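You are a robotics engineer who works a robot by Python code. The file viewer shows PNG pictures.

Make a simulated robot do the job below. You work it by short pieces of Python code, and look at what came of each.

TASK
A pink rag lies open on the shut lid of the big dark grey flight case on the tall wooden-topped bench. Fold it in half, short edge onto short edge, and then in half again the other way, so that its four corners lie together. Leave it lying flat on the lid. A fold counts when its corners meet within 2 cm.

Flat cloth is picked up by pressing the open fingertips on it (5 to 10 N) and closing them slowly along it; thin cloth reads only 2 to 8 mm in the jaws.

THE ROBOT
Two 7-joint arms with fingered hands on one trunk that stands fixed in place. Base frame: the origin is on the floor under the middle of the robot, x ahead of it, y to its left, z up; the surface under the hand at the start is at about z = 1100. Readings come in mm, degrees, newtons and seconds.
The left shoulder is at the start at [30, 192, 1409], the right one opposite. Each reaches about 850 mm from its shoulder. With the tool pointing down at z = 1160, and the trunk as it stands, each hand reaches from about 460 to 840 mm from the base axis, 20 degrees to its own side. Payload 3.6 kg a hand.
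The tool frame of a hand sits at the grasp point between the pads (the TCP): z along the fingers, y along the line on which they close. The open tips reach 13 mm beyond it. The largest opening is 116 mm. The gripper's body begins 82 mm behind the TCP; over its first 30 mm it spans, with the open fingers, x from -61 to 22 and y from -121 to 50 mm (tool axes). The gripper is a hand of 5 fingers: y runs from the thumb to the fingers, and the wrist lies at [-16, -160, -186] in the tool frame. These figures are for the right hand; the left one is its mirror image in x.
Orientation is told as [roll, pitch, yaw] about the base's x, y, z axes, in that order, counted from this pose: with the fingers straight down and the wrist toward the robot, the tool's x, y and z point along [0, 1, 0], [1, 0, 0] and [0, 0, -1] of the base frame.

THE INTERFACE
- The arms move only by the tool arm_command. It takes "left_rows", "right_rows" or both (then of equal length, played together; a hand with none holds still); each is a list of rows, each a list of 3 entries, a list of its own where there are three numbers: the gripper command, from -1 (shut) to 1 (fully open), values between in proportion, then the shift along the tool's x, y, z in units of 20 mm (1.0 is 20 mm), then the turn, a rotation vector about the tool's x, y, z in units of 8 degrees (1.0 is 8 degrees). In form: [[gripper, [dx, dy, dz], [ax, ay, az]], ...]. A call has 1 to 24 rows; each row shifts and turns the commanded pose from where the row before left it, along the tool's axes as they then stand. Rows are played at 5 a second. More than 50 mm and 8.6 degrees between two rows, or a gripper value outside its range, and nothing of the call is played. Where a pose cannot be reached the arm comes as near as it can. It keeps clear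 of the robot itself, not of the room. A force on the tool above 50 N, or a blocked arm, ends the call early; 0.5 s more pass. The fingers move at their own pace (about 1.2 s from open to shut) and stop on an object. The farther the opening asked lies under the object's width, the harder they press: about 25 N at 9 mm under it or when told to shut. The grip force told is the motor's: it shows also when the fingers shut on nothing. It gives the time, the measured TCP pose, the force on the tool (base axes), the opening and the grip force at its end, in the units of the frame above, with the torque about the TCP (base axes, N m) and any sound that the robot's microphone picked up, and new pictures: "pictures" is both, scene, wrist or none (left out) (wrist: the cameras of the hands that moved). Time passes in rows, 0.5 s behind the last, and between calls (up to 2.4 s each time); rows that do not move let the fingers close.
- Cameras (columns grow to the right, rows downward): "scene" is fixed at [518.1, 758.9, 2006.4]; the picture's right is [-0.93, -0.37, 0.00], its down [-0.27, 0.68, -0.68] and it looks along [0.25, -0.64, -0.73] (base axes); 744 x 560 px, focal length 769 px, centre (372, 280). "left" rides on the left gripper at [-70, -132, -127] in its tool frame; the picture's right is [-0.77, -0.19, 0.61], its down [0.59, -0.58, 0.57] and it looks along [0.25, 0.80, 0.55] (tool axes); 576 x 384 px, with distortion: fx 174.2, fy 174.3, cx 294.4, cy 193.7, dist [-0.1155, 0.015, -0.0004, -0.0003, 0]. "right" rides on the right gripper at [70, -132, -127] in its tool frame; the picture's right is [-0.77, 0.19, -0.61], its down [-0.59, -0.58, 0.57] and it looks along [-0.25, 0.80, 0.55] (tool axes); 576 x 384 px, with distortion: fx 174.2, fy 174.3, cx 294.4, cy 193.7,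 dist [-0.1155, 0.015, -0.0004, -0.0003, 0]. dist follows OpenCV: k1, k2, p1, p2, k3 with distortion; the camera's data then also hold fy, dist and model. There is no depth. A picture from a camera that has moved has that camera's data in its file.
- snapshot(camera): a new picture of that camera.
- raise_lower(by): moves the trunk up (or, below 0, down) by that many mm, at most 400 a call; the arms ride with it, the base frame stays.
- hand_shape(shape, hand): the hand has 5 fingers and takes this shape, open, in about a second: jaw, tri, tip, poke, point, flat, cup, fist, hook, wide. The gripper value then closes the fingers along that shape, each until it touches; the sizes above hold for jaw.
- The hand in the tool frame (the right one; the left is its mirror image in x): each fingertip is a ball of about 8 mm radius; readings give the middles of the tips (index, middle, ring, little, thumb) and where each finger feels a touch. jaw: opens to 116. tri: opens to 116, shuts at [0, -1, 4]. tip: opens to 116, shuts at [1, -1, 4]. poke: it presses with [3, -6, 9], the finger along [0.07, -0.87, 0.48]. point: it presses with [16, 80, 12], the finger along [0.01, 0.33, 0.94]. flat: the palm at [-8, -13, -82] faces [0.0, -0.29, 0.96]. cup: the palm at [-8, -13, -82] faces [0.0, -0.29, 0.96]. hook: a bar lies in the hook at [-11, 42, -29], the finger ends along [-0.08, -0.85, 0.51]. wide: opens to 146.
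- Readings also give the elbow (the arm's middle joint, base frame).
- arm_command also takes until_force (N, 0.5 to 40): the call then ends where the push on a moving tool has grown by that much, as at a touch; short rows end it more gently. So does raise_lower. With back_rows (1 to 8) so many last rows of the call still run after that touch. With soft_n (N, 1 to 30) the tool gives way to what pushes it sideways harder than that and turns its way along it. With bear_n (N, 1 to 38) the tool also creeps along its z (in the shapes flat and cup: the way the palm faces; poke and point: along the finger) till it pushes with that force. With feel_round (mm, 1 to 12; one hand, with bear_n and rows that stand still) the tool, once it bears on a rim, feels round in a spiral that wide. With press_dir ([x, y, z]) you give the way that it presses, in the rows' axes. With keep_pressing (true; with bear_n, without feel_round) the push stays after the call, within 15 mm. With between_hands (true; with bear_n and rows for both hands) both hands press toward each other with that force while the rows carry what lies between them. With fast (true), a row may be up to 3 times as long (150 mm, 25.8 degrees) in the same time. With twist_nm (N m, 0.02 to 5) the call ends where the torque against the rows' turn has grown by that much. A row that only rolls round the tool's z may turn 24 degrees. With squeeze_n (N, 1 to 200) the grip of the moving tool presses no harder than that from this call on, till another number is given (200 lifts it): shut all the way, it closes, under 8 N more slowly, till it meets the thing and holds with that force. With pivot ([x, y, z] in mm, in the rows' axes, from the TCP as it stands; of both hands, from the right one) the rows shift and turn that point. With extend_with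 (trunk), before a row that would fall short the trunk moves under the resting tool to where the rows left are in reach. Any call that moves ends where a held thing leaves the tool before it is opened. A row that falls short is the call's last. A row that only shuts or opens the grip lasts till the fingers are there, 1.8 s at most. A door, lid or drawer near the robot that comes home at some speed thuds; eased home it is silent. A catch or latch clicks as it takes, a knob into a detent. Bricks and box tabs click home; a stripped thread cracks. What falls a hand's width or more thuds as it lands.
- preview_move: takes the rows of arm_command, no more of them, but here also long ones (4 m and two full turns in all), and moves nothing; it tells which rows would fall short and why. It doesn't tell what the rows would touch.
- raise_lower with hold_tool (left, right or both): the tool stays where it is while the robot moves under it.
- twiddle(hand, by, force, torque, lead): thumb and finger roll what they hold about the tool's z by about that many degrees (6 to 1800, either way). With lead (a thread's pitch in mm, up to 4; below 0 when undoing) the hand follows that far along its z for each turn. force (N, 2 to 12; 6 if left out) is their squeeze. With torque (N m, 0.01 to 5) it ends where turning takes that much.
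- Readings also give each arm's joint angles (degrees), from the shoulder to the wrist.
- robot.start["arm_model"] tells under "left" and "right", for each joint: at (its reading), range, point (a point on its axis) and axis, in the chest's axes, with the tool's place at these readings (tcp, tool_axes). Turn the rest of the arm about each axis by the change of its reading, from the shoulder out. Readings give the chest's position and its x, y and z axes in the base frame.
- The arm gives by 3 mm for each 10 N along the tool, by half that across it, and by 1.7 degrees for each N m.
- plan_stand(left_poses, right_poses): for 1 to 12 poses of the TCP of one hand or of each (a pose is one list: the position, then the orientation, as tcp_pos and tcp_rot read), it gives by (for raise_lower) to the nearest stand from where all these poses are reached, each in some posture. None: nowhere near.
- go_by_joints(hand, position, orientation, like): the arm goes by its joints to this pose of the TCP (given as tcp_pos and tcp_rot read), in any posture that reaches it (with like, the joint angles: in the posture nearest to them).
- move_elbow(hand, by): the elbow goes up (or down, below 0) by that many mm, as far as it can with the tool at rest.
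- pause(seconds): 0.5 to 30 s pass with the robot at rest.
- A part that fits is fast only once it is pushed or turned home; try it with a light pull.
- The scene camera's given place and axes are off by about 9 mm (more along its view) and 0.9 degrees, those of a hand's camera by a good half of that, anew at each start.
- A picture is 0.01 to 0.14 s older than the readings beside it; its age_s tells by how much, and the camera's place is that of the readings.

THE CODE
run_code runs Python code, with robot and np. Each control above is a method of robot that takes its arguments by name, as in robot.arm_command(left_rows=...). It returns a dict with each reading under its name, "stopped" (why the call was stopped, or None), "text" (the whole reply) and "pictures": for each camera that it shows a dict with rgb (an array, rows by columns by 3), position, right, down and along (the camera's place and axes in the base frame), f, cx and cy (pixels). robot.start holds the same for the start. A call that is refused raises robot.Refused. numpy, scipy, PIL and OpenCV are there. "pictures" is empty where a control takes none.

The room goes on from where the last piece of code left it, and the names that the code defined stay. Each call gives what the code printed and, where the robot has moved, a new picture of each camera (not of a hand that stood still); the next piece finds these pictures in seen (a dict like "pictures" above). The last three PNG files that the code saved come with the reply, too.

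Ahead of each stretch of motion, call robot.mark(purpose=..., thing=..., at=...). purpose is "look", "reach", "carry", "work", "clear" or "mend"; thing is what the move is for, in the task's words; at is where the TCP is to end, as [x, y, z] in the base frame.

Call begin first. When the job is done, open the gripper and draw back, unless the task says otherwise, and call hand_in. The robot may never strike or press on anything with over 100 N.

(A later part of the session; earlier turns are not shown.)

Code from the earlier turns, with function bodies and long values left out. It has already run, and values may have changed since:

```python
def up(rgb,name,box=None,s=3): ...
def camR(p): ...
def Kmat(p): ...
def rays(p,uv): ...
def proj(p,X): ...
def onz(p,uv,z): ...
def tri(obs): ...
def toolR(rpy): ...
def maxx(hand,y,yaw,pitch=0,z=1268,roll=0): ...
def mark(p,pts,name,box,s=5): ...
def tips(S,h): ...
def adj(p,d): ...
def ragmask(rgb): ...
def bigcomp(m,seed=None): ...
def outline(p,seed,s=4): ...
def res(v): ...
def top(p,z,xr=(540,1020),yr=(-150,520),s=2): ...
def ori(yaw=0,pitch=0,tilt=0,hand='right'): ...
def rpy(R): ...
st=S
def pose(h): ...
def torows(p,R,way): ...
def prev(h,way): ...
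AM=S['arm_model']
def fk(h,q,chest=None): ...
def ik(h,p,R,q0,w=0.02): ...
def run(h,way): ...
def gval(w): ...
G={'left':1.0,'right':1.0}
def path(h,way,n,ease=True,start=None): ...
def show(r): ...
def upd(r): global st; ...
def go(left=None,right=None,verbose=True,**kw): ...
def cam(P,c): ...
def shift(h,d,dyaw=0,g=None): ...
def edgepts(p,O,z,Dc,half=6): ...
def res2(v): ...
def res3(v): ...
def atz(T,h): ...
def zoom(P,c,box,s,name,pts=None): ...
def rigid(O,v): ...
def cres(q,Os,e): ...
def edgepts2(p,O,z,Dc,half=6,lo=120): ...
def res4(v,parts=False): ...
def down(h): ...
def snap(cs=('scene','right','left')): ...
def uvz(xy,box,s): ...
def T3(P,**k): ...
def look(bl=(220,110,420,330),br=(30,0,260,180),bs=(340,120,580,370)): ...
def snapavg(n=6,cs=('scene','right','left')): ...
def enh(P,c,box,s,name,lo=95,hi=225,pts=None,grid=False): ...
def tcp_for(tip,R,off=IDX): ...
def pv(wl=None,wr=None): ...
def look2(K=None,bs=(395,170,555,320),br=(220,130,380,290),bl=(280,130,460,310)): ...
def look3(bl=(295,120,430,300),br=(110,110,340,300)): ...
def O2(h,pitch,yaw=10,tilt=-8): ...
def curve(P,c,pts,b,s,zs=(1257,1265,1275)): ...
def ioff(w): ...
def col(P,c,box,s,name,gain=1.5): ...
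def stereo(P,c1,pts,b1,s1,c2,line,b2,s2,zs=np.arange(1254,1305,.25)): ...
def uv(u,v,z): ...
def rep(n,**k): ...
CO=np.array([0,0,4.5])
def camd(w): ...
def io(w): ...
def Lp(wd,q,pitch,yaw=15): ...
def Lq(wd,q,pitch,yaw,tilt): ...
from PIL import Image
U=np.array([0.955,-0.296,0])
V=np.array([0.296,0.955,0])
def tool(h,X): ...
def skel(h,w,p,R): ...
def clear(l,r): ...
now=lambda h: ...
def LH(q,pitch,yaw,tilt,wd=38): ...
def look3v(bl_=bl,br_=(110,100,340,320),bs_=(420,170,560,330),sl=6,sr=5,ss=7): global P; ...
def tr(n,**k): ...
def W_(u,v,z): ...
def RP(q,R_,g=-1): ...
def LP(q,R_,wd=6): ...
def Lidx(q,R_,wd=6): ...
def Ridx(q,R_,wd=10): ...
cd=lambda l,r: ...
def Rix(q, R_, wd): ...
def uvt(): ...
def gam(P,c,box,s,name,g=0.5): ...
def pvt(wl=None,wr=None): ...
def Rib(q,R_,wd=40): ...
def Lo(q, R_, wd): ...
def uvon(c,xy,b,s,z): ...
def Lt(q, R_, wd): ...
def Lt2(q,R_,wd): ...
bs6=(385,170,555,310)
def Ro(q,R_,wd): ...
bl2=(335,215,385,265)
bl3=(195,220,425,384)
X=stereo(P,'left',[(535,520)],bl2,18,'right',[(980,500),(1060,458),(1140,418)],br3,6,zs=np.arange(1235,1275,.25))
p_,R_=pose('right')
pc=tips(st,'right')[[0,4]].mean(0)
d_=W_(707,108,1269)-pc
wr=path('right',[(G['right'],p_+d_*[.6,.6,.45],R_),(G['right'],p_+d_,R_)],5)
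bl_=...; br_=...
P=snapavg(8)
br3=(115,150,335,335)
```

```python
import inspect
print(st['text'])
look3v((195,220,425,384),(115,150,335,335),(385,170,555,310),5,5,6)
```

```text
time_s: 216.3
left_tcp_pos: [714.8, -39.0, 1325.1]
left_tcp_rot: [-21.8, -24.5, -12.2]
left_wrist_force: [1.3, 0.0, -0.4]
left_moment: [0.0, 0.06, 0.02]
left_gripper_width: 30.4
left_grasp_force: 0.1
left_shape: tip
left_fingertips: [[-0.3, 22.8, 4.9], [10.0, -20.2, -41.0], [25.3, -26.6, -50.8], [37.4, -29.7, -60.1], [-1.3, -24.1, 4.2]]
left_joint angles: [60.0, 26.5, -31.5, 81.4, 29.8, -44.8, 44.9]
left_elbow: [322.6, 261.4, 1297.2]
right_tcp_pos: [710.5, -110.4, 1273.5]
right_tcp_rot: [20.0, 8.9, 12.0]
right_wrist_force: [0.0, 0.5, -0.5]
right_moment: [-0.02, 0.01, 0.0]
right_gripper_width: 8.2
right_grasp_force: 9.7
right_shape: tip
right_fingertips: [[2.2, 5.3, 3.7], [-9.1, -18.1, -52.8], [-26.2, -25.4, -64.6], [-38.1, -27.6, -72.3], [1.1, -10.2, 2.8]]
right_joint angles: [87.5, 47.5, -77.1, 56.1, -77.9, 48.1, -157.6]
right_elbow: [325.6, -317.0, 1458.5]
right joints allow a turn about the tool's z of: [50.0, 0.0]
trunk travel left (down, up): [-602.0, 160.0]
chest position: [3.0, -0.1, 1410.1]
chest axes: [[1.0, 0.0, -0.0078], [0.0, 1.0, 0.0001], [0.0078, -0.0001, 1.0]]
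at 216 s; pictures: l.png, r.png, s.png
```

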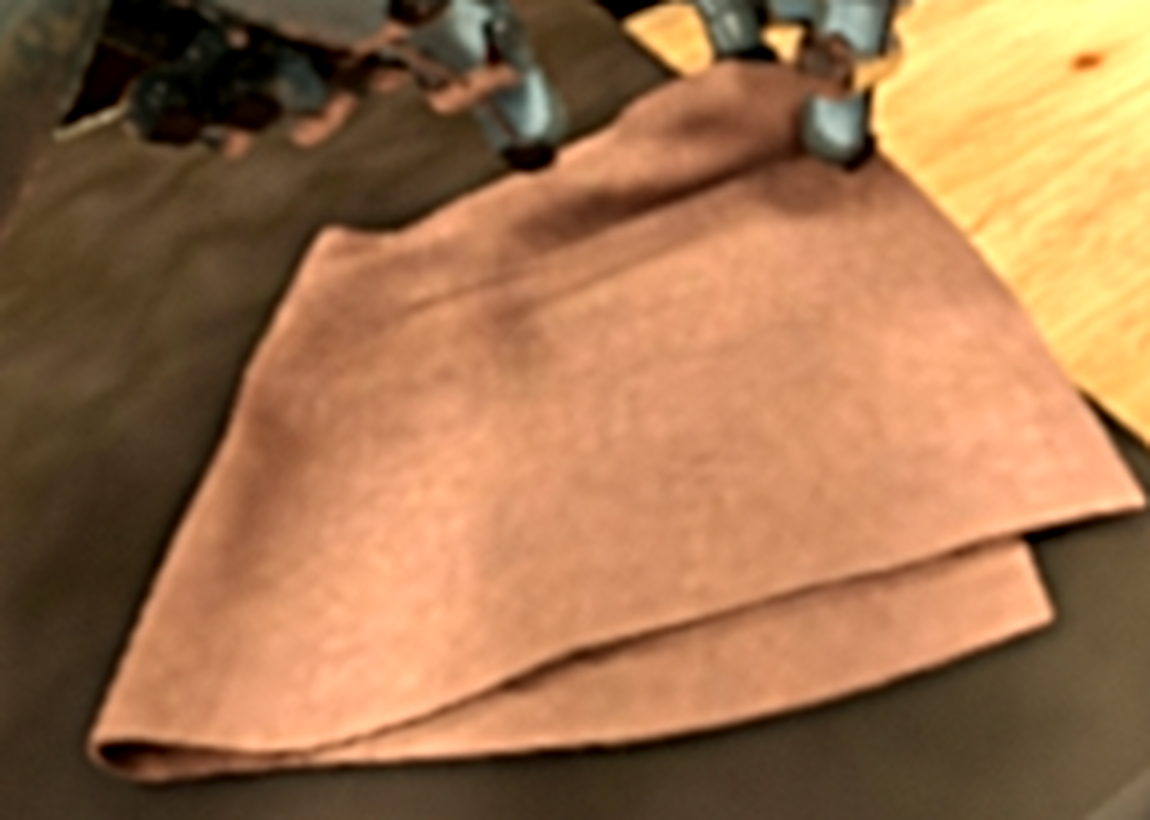

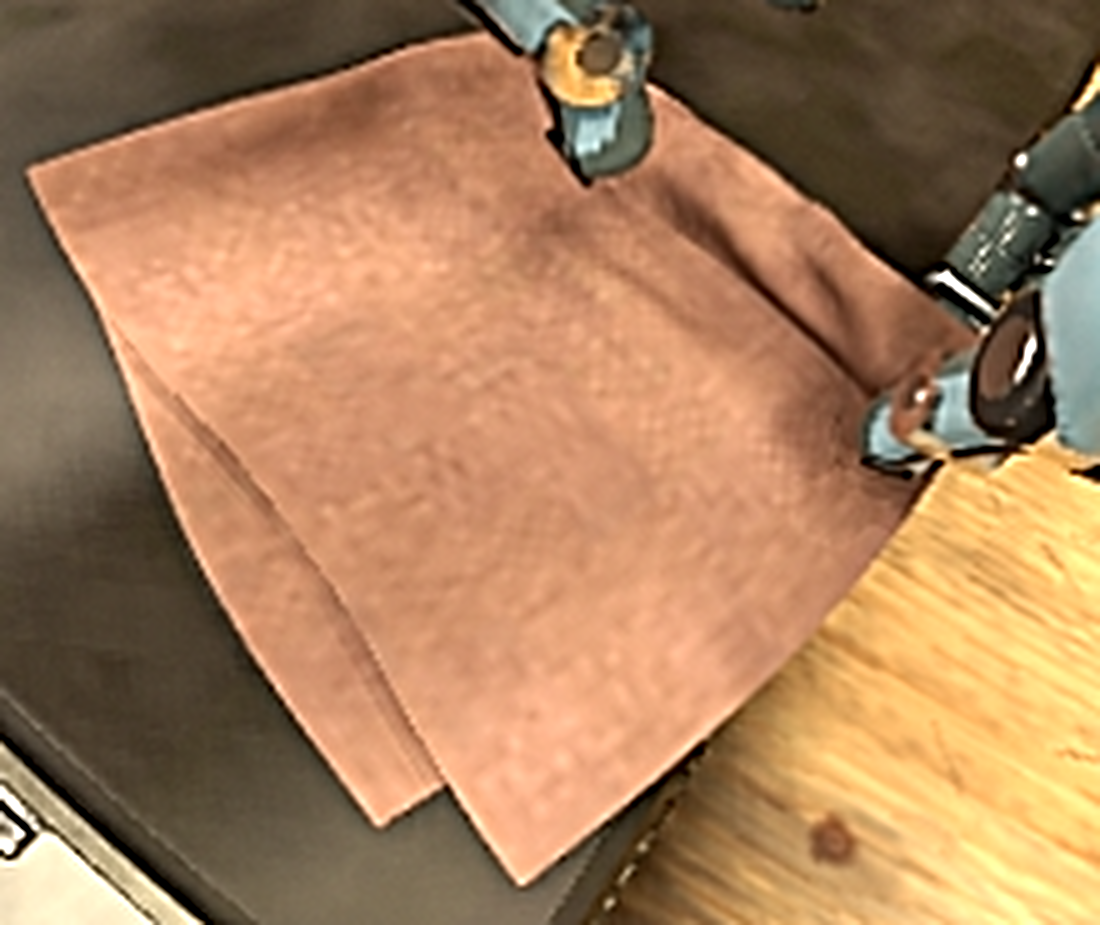

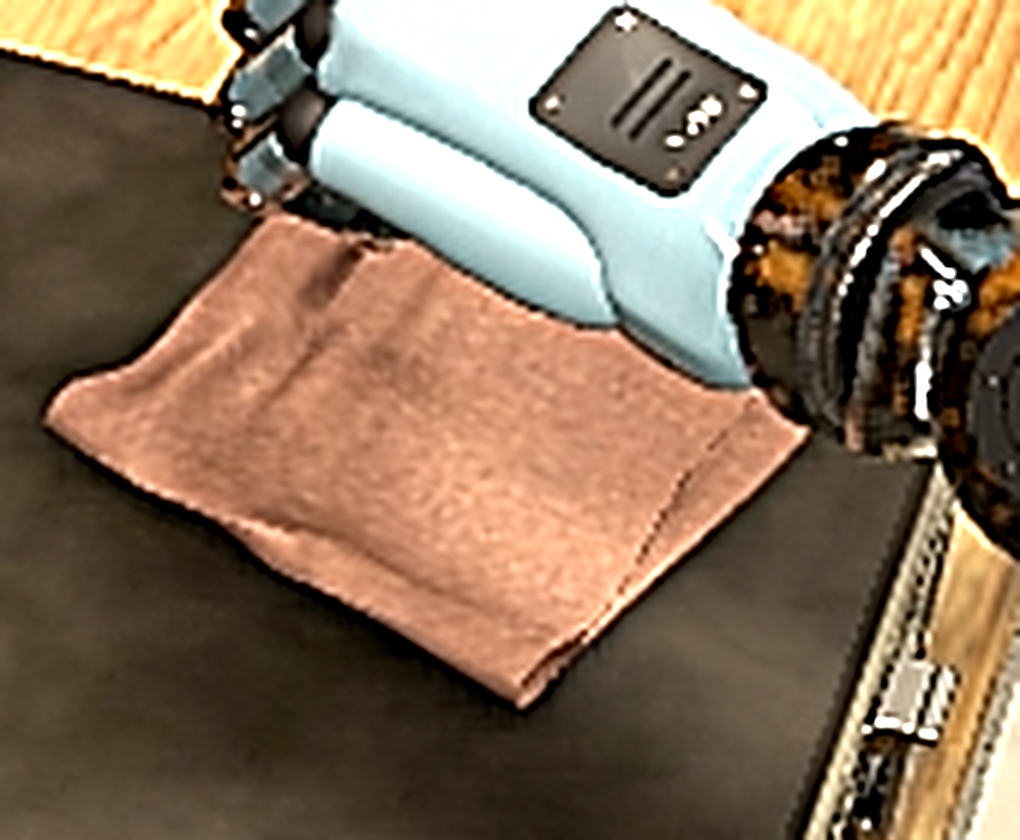

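```python
from PIL import Image
ims=[top(cam(P,c),1259,(550,800),(-160,110),3.2) for c in ('left','right','scene')]
for n,i in zip('abc',ims): Image.fromarray(np.clip(i,0,255).astype(np.uint8)).save(f'/tmp/{n}.png')
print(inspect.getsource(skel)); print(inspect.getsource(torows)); print(CO)
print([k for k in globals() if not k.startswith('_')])
```

```text
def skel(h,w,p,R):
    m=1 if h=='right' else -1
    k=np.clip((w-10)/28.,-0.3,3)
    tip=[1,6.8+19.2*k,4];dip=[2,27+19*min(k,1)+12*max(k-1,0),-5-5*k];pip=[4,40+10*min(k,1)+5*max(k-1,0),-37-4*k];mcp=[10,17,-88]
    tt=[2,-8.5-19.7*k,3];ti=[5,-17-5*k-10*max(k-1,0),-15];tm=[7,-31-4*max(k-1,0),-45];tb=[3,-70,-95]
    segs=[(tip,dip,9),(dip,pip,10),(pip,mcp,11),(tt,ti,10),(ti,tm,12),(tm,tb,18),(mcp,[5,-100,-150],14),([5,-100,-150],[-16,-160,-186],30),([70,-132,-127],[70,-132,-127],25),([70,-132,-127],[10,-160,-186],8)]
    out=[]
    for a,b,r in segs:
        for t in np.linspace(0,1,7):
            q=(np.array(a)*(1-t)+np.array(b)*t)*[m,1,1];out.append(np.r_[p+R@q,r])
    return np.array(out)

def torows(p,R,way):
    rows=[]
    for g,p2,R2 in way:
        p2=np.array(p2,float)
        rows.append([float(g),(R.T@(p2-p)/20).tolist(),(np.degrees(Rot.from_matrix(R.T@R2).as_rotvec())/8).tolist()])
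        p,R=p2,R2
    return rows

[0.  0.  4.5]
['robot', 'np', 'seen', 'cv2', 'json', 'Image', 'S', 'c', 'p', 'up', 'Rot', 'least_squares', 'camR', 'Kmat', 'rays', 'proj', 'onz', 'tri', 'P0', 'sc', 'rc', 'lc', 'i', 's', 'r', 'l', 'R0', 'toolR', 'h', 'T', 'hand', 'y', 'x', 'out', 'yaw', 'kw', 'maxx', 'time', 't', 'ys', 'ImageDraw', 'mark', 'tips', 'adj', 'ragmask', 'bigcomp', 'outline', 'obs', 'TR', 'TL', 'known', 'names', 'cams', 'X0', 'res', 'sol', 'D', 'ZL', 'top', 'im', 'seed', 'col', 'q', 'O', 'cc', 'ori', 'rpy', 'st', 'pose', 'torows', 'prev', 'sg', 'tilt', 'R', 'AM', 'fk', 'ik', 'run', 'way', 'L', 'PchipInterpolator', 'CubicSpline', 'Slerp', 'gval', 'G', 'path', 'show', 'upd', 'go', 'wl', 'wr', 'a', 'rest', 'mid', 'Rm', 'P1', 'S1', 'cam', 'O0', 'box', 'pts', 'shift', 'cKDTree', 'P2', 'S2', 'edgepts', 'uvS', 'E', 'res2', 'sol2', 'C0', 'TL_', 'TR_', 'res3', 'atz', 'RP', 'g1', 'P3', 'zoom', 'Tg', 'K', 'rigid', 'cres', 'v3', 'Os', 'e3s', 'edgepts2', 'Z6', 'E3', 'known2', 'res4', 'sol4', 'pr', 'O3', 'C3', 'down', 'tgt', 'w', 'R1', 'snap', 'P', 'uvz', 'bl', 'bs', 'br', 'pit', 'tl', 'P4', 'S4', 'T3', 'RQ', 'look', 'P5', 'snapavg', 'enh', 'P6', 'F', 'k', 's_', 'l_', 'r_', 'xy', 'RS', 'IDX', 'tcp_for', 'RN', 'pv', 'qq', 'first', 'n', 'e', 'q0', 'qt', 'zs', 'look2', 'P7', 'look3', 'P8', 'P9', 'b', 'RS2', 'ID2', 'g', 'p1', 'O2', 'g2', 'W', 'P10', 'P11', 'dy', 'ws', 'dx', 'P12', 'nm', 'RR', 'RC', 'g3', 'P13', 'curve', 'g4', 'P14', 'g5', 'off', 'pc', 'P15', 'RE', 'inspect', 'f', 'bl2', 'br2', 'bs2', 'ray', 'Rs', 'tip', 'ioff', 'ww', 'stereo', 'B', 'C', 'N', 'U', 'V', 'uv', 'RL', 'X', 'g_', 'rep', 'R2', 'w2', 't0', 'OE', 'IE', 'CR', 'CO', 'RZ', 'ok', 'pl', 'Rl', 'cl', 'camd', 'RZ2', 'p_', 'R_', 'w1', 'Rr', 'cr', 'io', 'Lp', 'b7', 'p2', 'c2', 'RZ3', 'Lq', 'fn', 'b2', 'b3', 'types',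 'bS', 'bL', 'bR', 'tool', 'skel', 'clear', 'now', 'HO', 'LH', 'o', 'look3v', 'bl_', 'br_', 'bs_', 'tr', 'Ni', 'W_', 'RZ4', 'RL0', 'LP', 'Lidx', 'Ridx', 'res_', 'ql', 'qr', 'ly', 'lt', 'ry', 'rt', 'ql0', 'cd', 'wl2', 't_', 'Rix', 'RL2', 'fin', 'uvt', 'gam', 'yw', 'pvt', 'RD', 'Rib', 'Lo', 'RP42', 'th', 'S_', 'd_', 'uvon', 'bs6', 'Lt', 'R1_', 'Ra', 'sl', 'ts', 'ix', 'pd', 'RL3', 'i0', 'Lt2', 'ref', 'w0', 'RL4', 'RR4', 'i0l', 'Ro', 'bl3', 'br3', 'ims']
at 216 s; pictures: a.png, b.png, c.png
```

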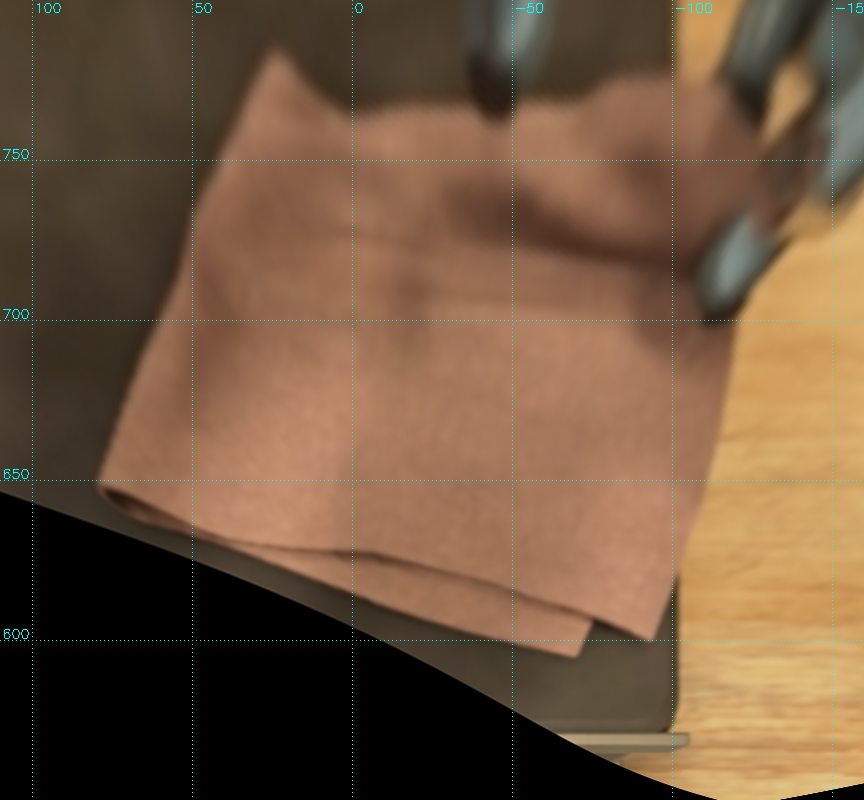

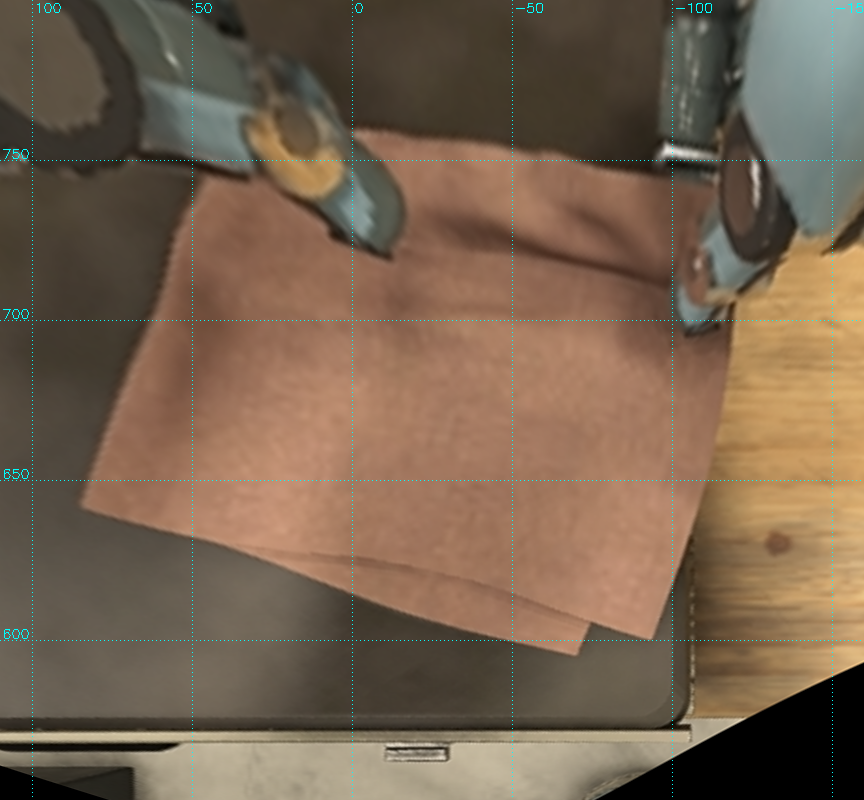

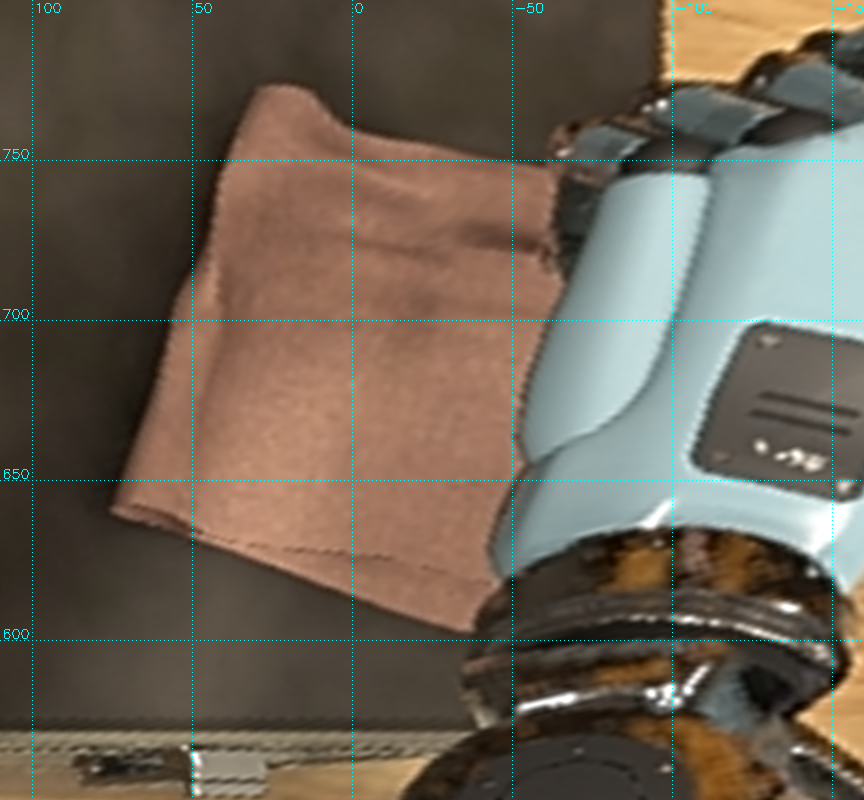

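```python
col(P,'scene',(300,200,640,480),3,'/tmp/s.png');col(P,'right',(0,100,330,384),3.5,'/tmp/r.png');col(P,'left',(120,100,576,384),2.5,'/tmp/l.png')
for c in ('left','right','scene'): print(c,cam(P,c)['position'])
```

```text
left [ 529.   -18.6 1404.6]
right [ 603.  -105.5 1427.3]
scene [ 510.9  780.9 2026.5]
at 216 s; pictures: s.png, r.png, l.png
```

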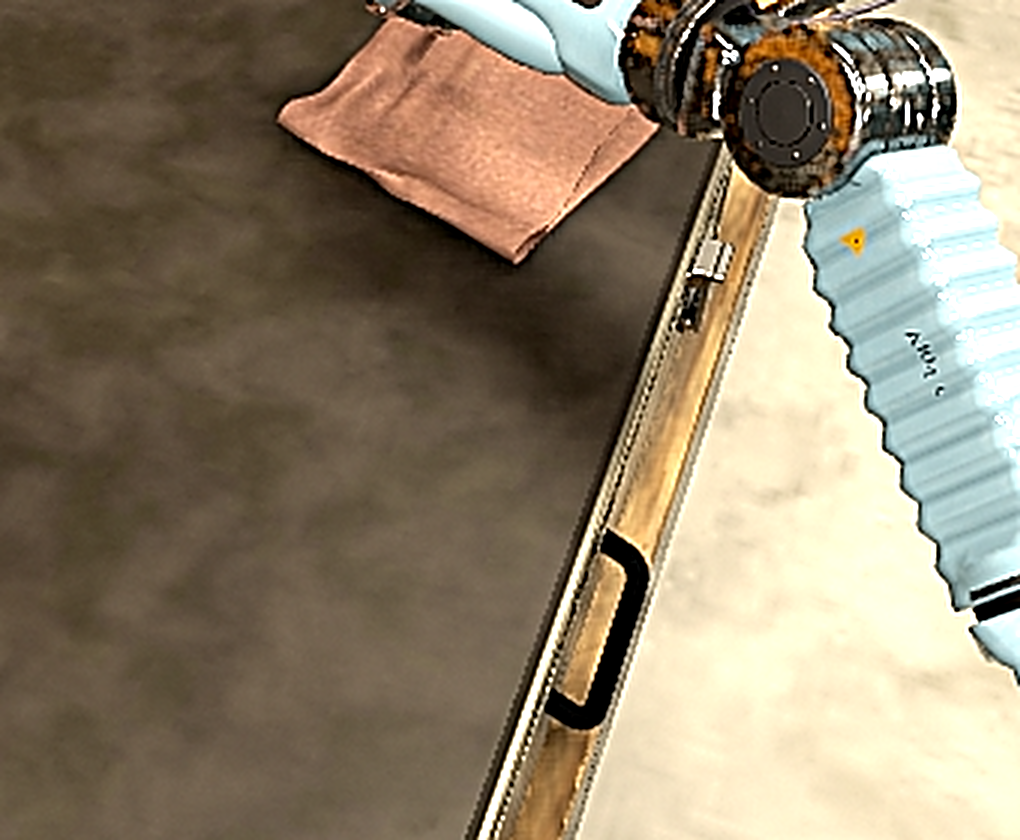

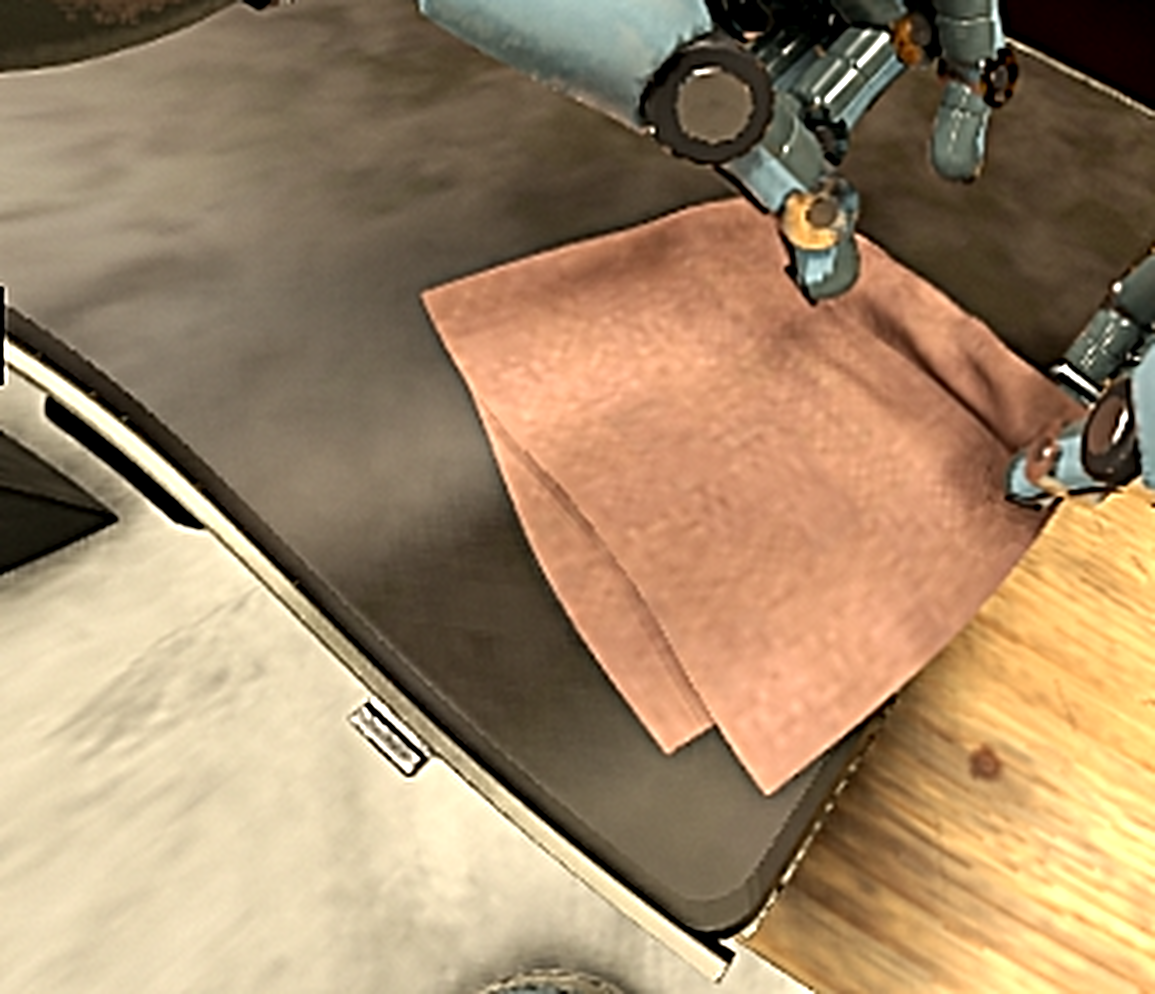

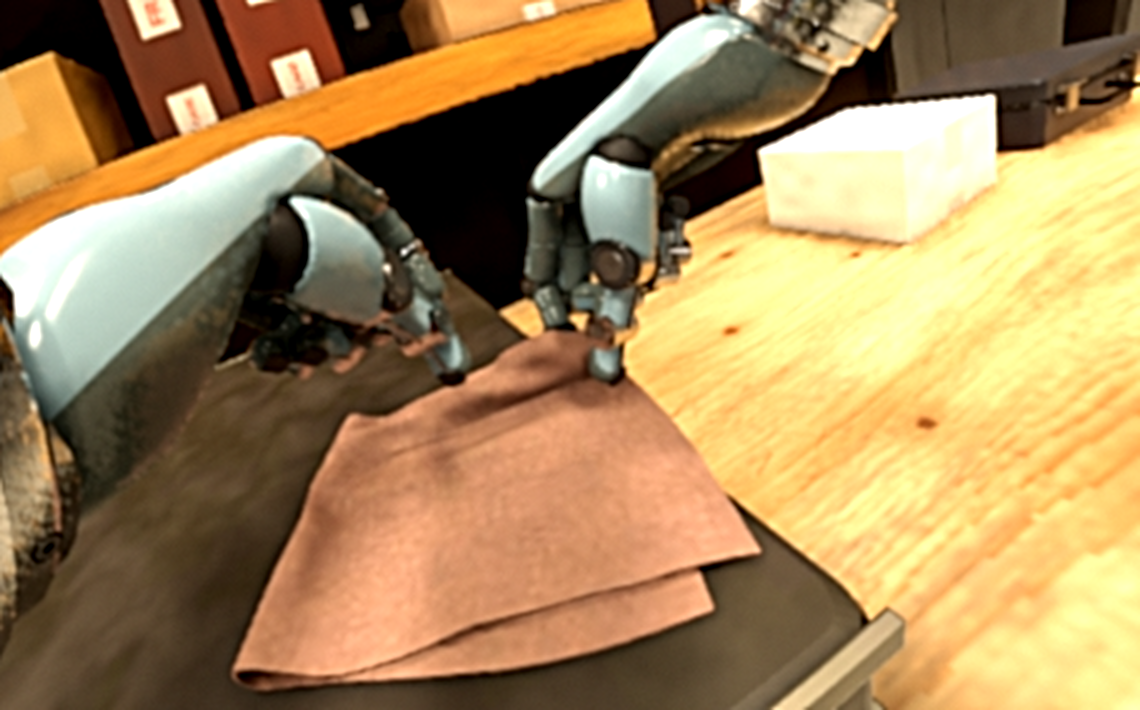

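```python
bS_=(300,200,640,480);bR_=(0,100,330,384);bL_=(120,100,576,384)
tr('rim end front',left=((905,622),bL_,2.5),right=((722,980),bR_,3.5))
tr('rim end back',left=((888,607),bL_,2.5),right=((733,957),bR_,3.5))
tr('handle right bend',scene=((645,572),bS_,3),right=((182,522),bR_,3.5))
tr('handle left bend',scene=((596,722),bS_,3),right=((48,410),bR_,3.5))
tr('latch front left',scene=((725,281),bS_,3),right=((349,718),bR_,3.5))
tr('latch front right',scene=((733,245),bS_,3),right=((412,776),bR_,3.5))
for xy in [(600,803),(500,716),(700,900)]: print('flat edge',onz(cam(P,'right'),uvz(xy,bR_,3.5),1255.5))
for xy in [(600,840),(500,750),(700,930)]: print('chamfer bottom',onz(cam(P,'right'),uvz(xy,bR_,3.5),1247))
print(np.array(AM['right']['range']).tolist(),np.array(AM['left']['range']).tolist())
```

```text
rim end front [ 568.3 -106.4 1256. ] 0.6 u,v 574.2 66.6
rim end back [ 572.1 -106.1 1256.7] 1.4 u,v 577.8 68.1
handle right bend [ 546.9  149.3 1166.7] 1.1 u,v 478.1 304.5
handle left bend [ 546.8  231.5 1164.8] 1.7 u,v 453.7 383.0
latch front left [ 552.7   12.2 1219.2] 0.3 u,v 524.2 175.3
latch front right [ 553.8  -12.2 1219.4] 0.5 u,v 532.5 152.3
flat edge [[ 580.   -64.2 1255.5]]
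flat edge [[ 580.3  -33.7 1255.5]]
flat edge [[ 577.1  -93.6 1255.5]]
chamfer bottom [[ 573.4  -67.3 1247. ]]
chamfer bottom [[ 574.2  -35.9 1247. ]]
chamfer bottom [[ 571.5  -96.6 1247. ]]
[[-66.0, 170.0], [-23.0, 147.0], [-147.0, 147.0], [2.0, 144.0], [-164.0, 164.0], [-115.0, 115.0], [-172.0, 172.0]] [[-66.0, 170.0], [-23.0, 147.0], [-147.0, 147.0], [2.0, 144.0], [-164.0, 164.0], [-115.0, 115.0], [-172.0, 172.0]]
at 216 s; pictures: none, as the robot has not moved
```

```python
print([uvon('right',xy,br3,5,1258) for xy in [(380,826),(320,750),(260,668),(205,575),(170,490),(140,410),(110,330)]])
print([uvon('right',xy,br3,5,1261) for xy in [(522,884),(443,782),(395,700),(335,592),(270,505),(200,420),(120,330)]])
print([uvon('left',xy,bl3,5,1258) for xy in [(1053,617),(900,675),(750,718),(600,746),(450,760),(300,772)]])
print([uvon('left',xy,bl3,5,1261) for xy in [(1143,502),(1022,535),(850,575),(700,617),(560,660),(430,715),(300,748)]])
def Rt2(q,R_,wd): return (gval(wd),np.array(q,float)-R_@np.array([0.8,-(wd/2+8),3.6]),R_)
th0=tips(st,'right')[4];print(th0)
p0,R0r=pose('right')
w_open=Rt2(th0+[7,-6,4],R0r,42)
w_up=(gval(42),w_open[1]+[-4,0,28],R0r)
a=path('right',[Rt2(th0+[-1,0,1],R0r,20),w_open],6,ease=False)
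G_=G['right'];G['right']=gval(42);b=path('right',[w_up],4,start=(w_open[1],R0r));G['right']=G_
wr=a+[a[-1]]+b
RLd=O2('left',-6,12,-18)
wl=path('left',[Lo(W_(604,230,1300),RLd,36)],len(wr))
print([clear(l,r) for l,r in zip(wl,wr)][::3],[cd(l,r) for l,r in zip(wl,wr)][::3])
for w in wr: print((w[0]+1)*58,w[1].round(1))
pv(wl,wr)
```

```text
[(589.4, 109.5), (587.9, 125.1), (586.4, 142.4), (585.9, 162.3), (587.1, 180.6), (588.6, 199.3), (589.8, 220.0)]
[(601.2, 88.6), (600.3, 108.4), (601.0, 123.9), (602.0, 145.5), (600.2, 166.3), (596.9, 189.1), (591.7, 216.4)]
[(589.5, 108.9), (587.6, 132.2), (586.6, 154.3), (586.8, 176.6), (588.2, 200.0), (589.0, 225.5)]
[(599.6, 89.3), (600.5, 108.0), (602.0, 134.6), (601.1, 158.6), (598.9, 181.4), (593.7, 202.7), (591.1, 224.6)]
[ 699.9 -110.6 1272.9]
[(58, 1, 2), (79, 0, 5), (110, 1, 5), (133, 1, 3)] [123, 150, 181, 195]
14.034924216779405 [ 714.7 -109.1 1273.9]
22.02527904164904 [ 718.9 -108.8 1274.3]
27.018959281236786 [ 723.1 -109.  1274.6]
32.01263952082452 [ 727.3 -109.6 1274.9]
37.00631976041226 [ 731.5 -110.7 1275.2]
42.0 [ 735.8 -112.5 1275.4]
42.0 [ 735.8 -112.5 1275.4]
42.0 [ 735.  -112.5 1281.1]
42.0 [ 733.8 -112.5 1289.4]
42.0 [ 732.6 -112.5 1297.7]
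42.0 [ 731.8 -112.5 1303.4]
['every row is in reach']
at 216 s; pictures: scene
```

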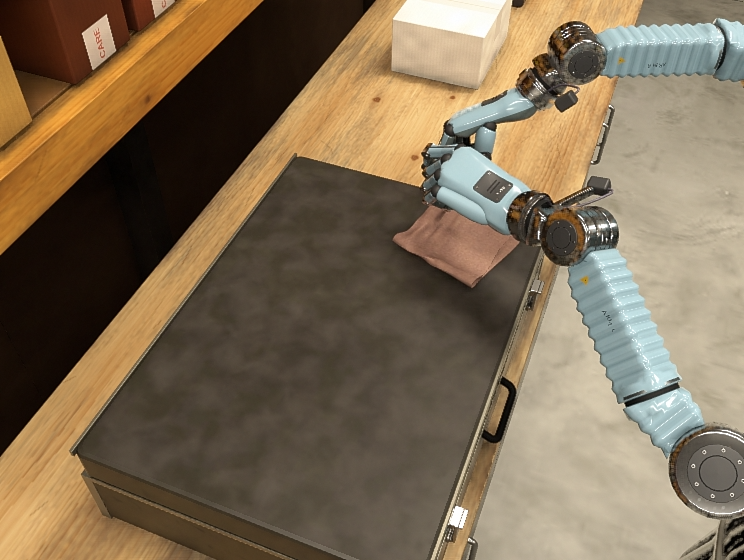

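```python
robot.mark(purpose='mend',thing='pink rag: let go of the far corner before squaring the first fold',at=wr[-1][1].round().tolist())
r=go(left=wl,right=wr,verbose=False);uvt()
bl4=(150,150,400,384);br4=(90,130,340,360)
look3v(bl4,br4,bs6,4.5,4.5,6)
```

```text
stopped None; time_s 218.9; left_tcp_pos [621.1, 46.1, 1303.3]; left_tcp_rot [-18.3, 5.9, -11.7]; left_wrist_force [-0.6, 0.0, 0.3]; left_gripper_width 35.6; left_grasp_force 0.0; right_tcp_pos [731.6, -110.0, 1303.2]; right_tcp_rot [20.0, 8.9, 12.0]; right_wrist_force [-0.5, 0.3, 0.4]; right_gripper_width 41.7; right_grasp_force 0.0; 
left [[604.2, 228.7, 1295.9], [552.3, 223.2, 1302.3]]
right [[754.9, 125.7, 1294.5], [703.4, 99.2, 1304.1]]
at 219 s; pictures: scene, right, left, l.png, r.png, s.png
```

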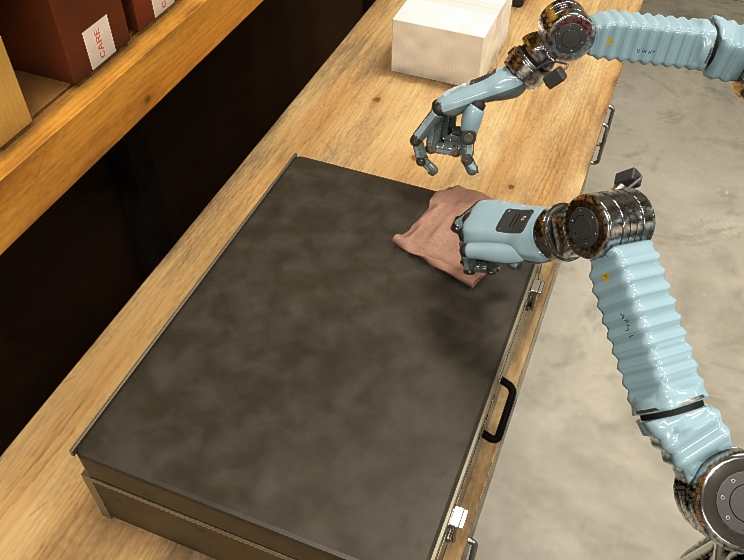

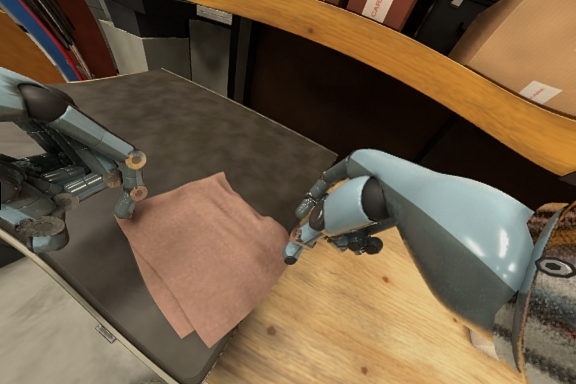

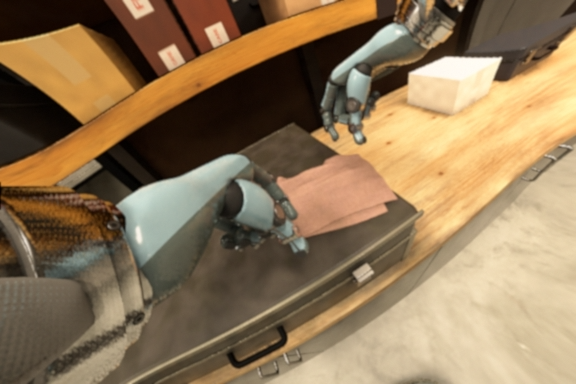

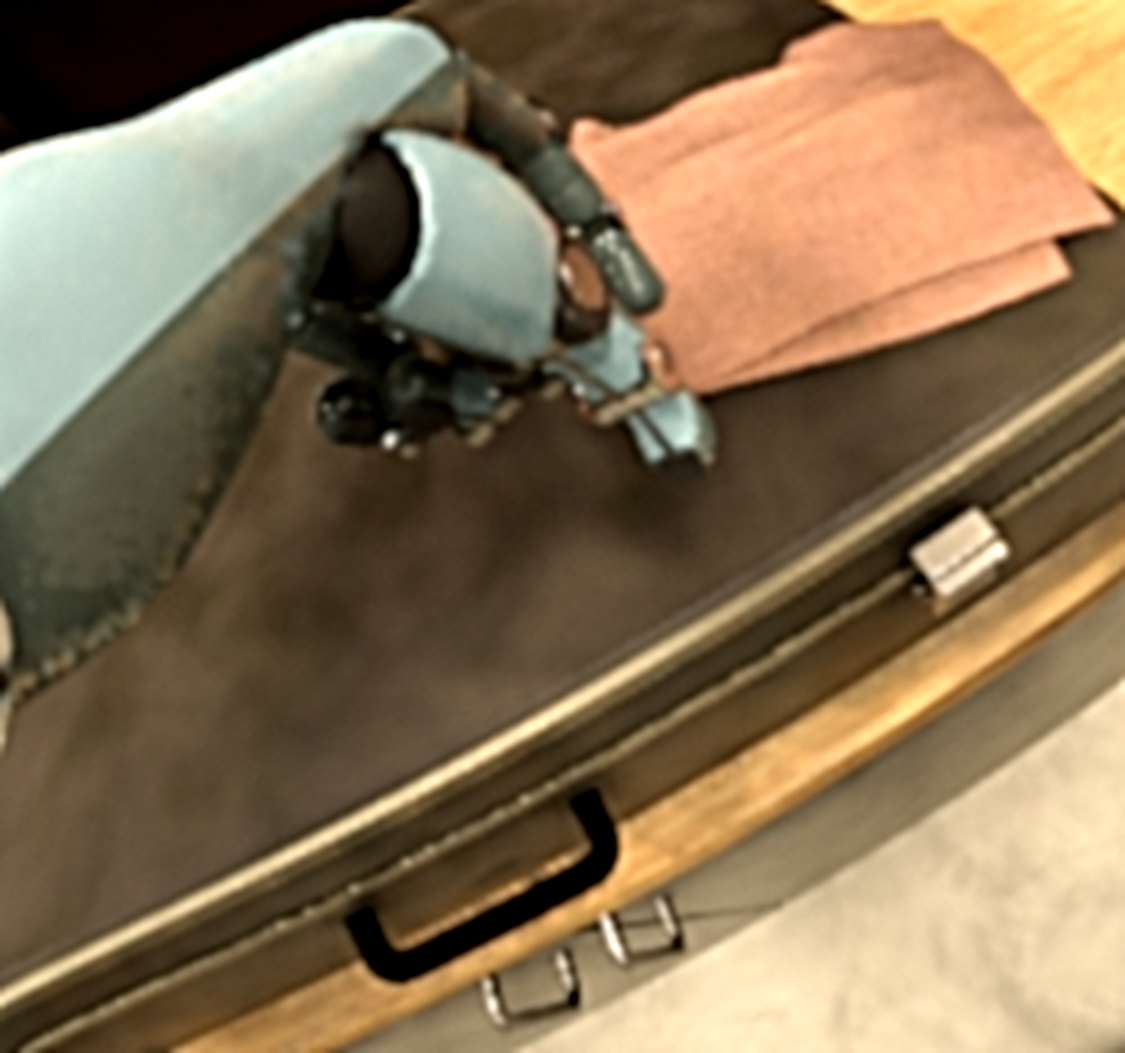

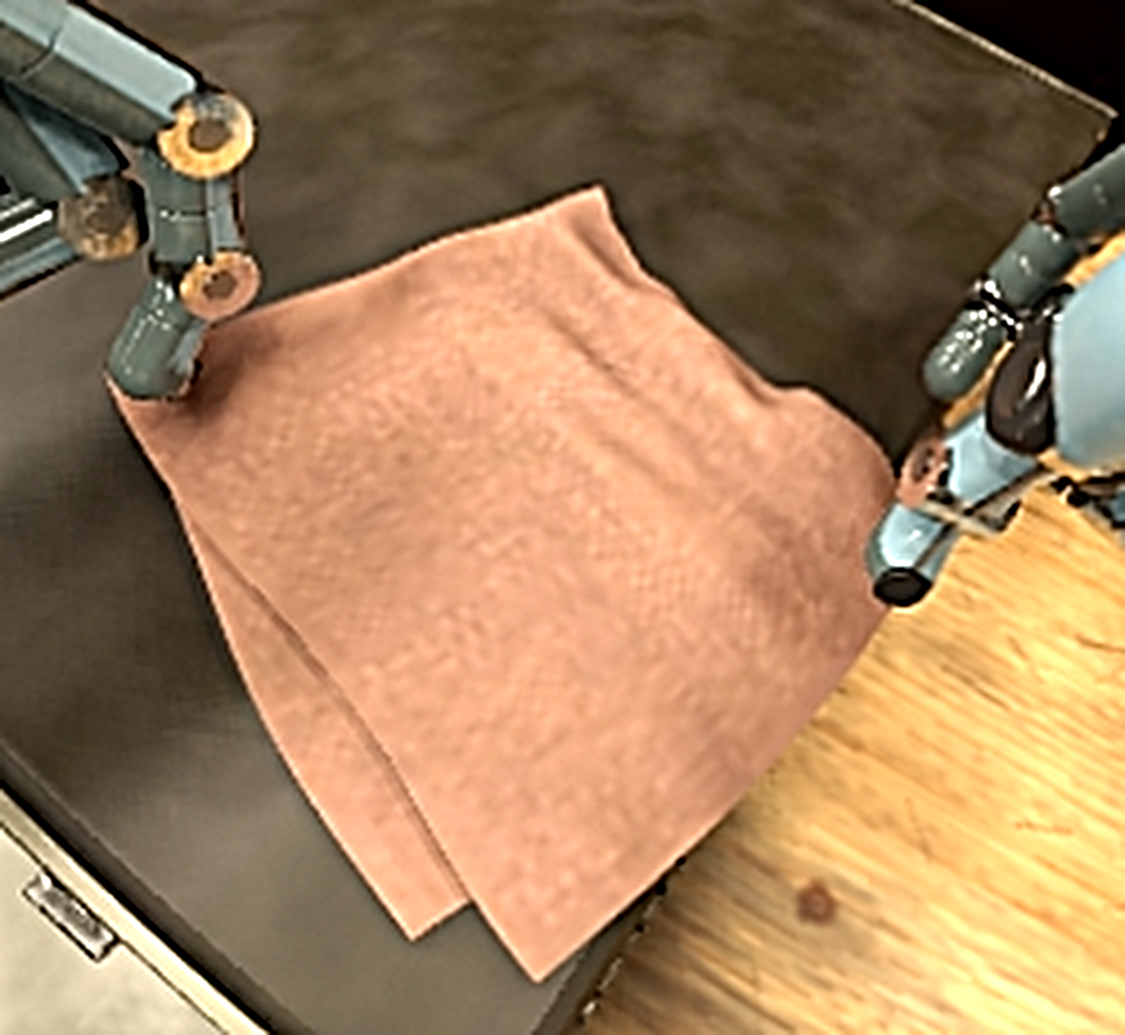

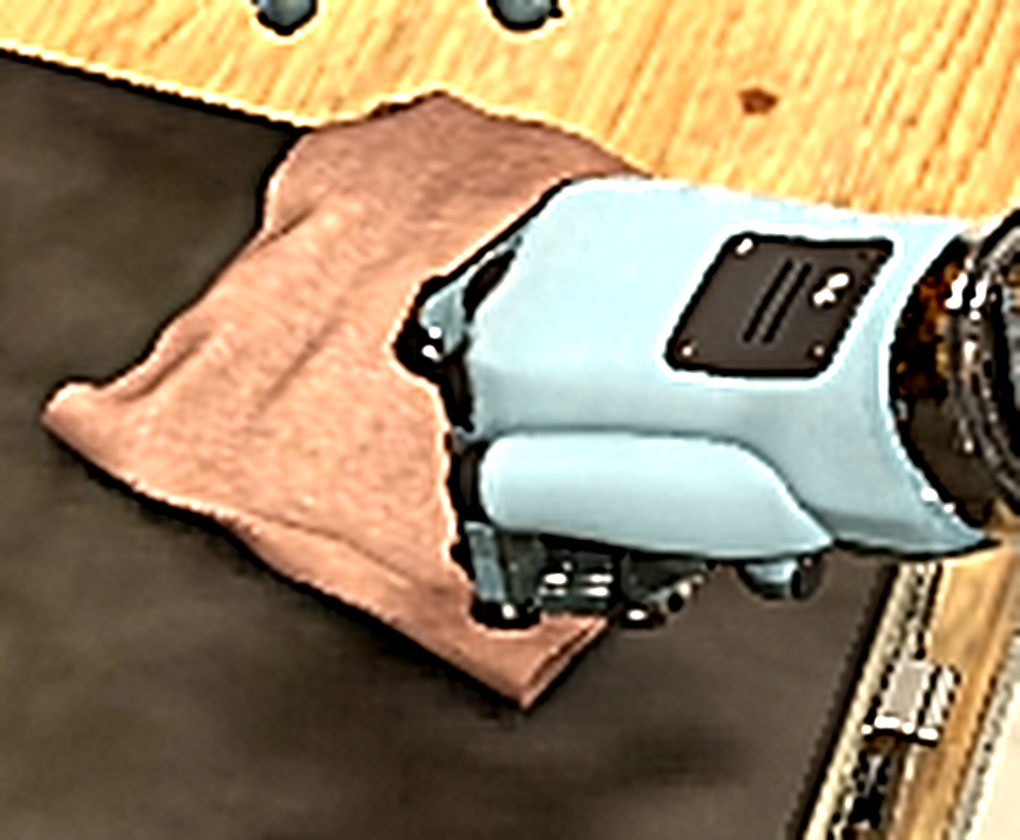

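```python
P=snapavg(12)
bs7=(385,175,485,255);br7=(200,160,310,280);bl7=(265,140,385,210)
col(P,'scene',bs7,11,'/tmp/s.png');col(P,'right',br7,9,'/tmp/r.png');col(P,'left',bl7,9,'/tmp/l.png')
for c in ('left','right'): print(cam(P,c)['position'])
```

```text
[ 497.1   42.7 1465.2]
[ 624.4 -109.4 1457.5]
at 219 s; pictures: s.png, r.png, l.png
```

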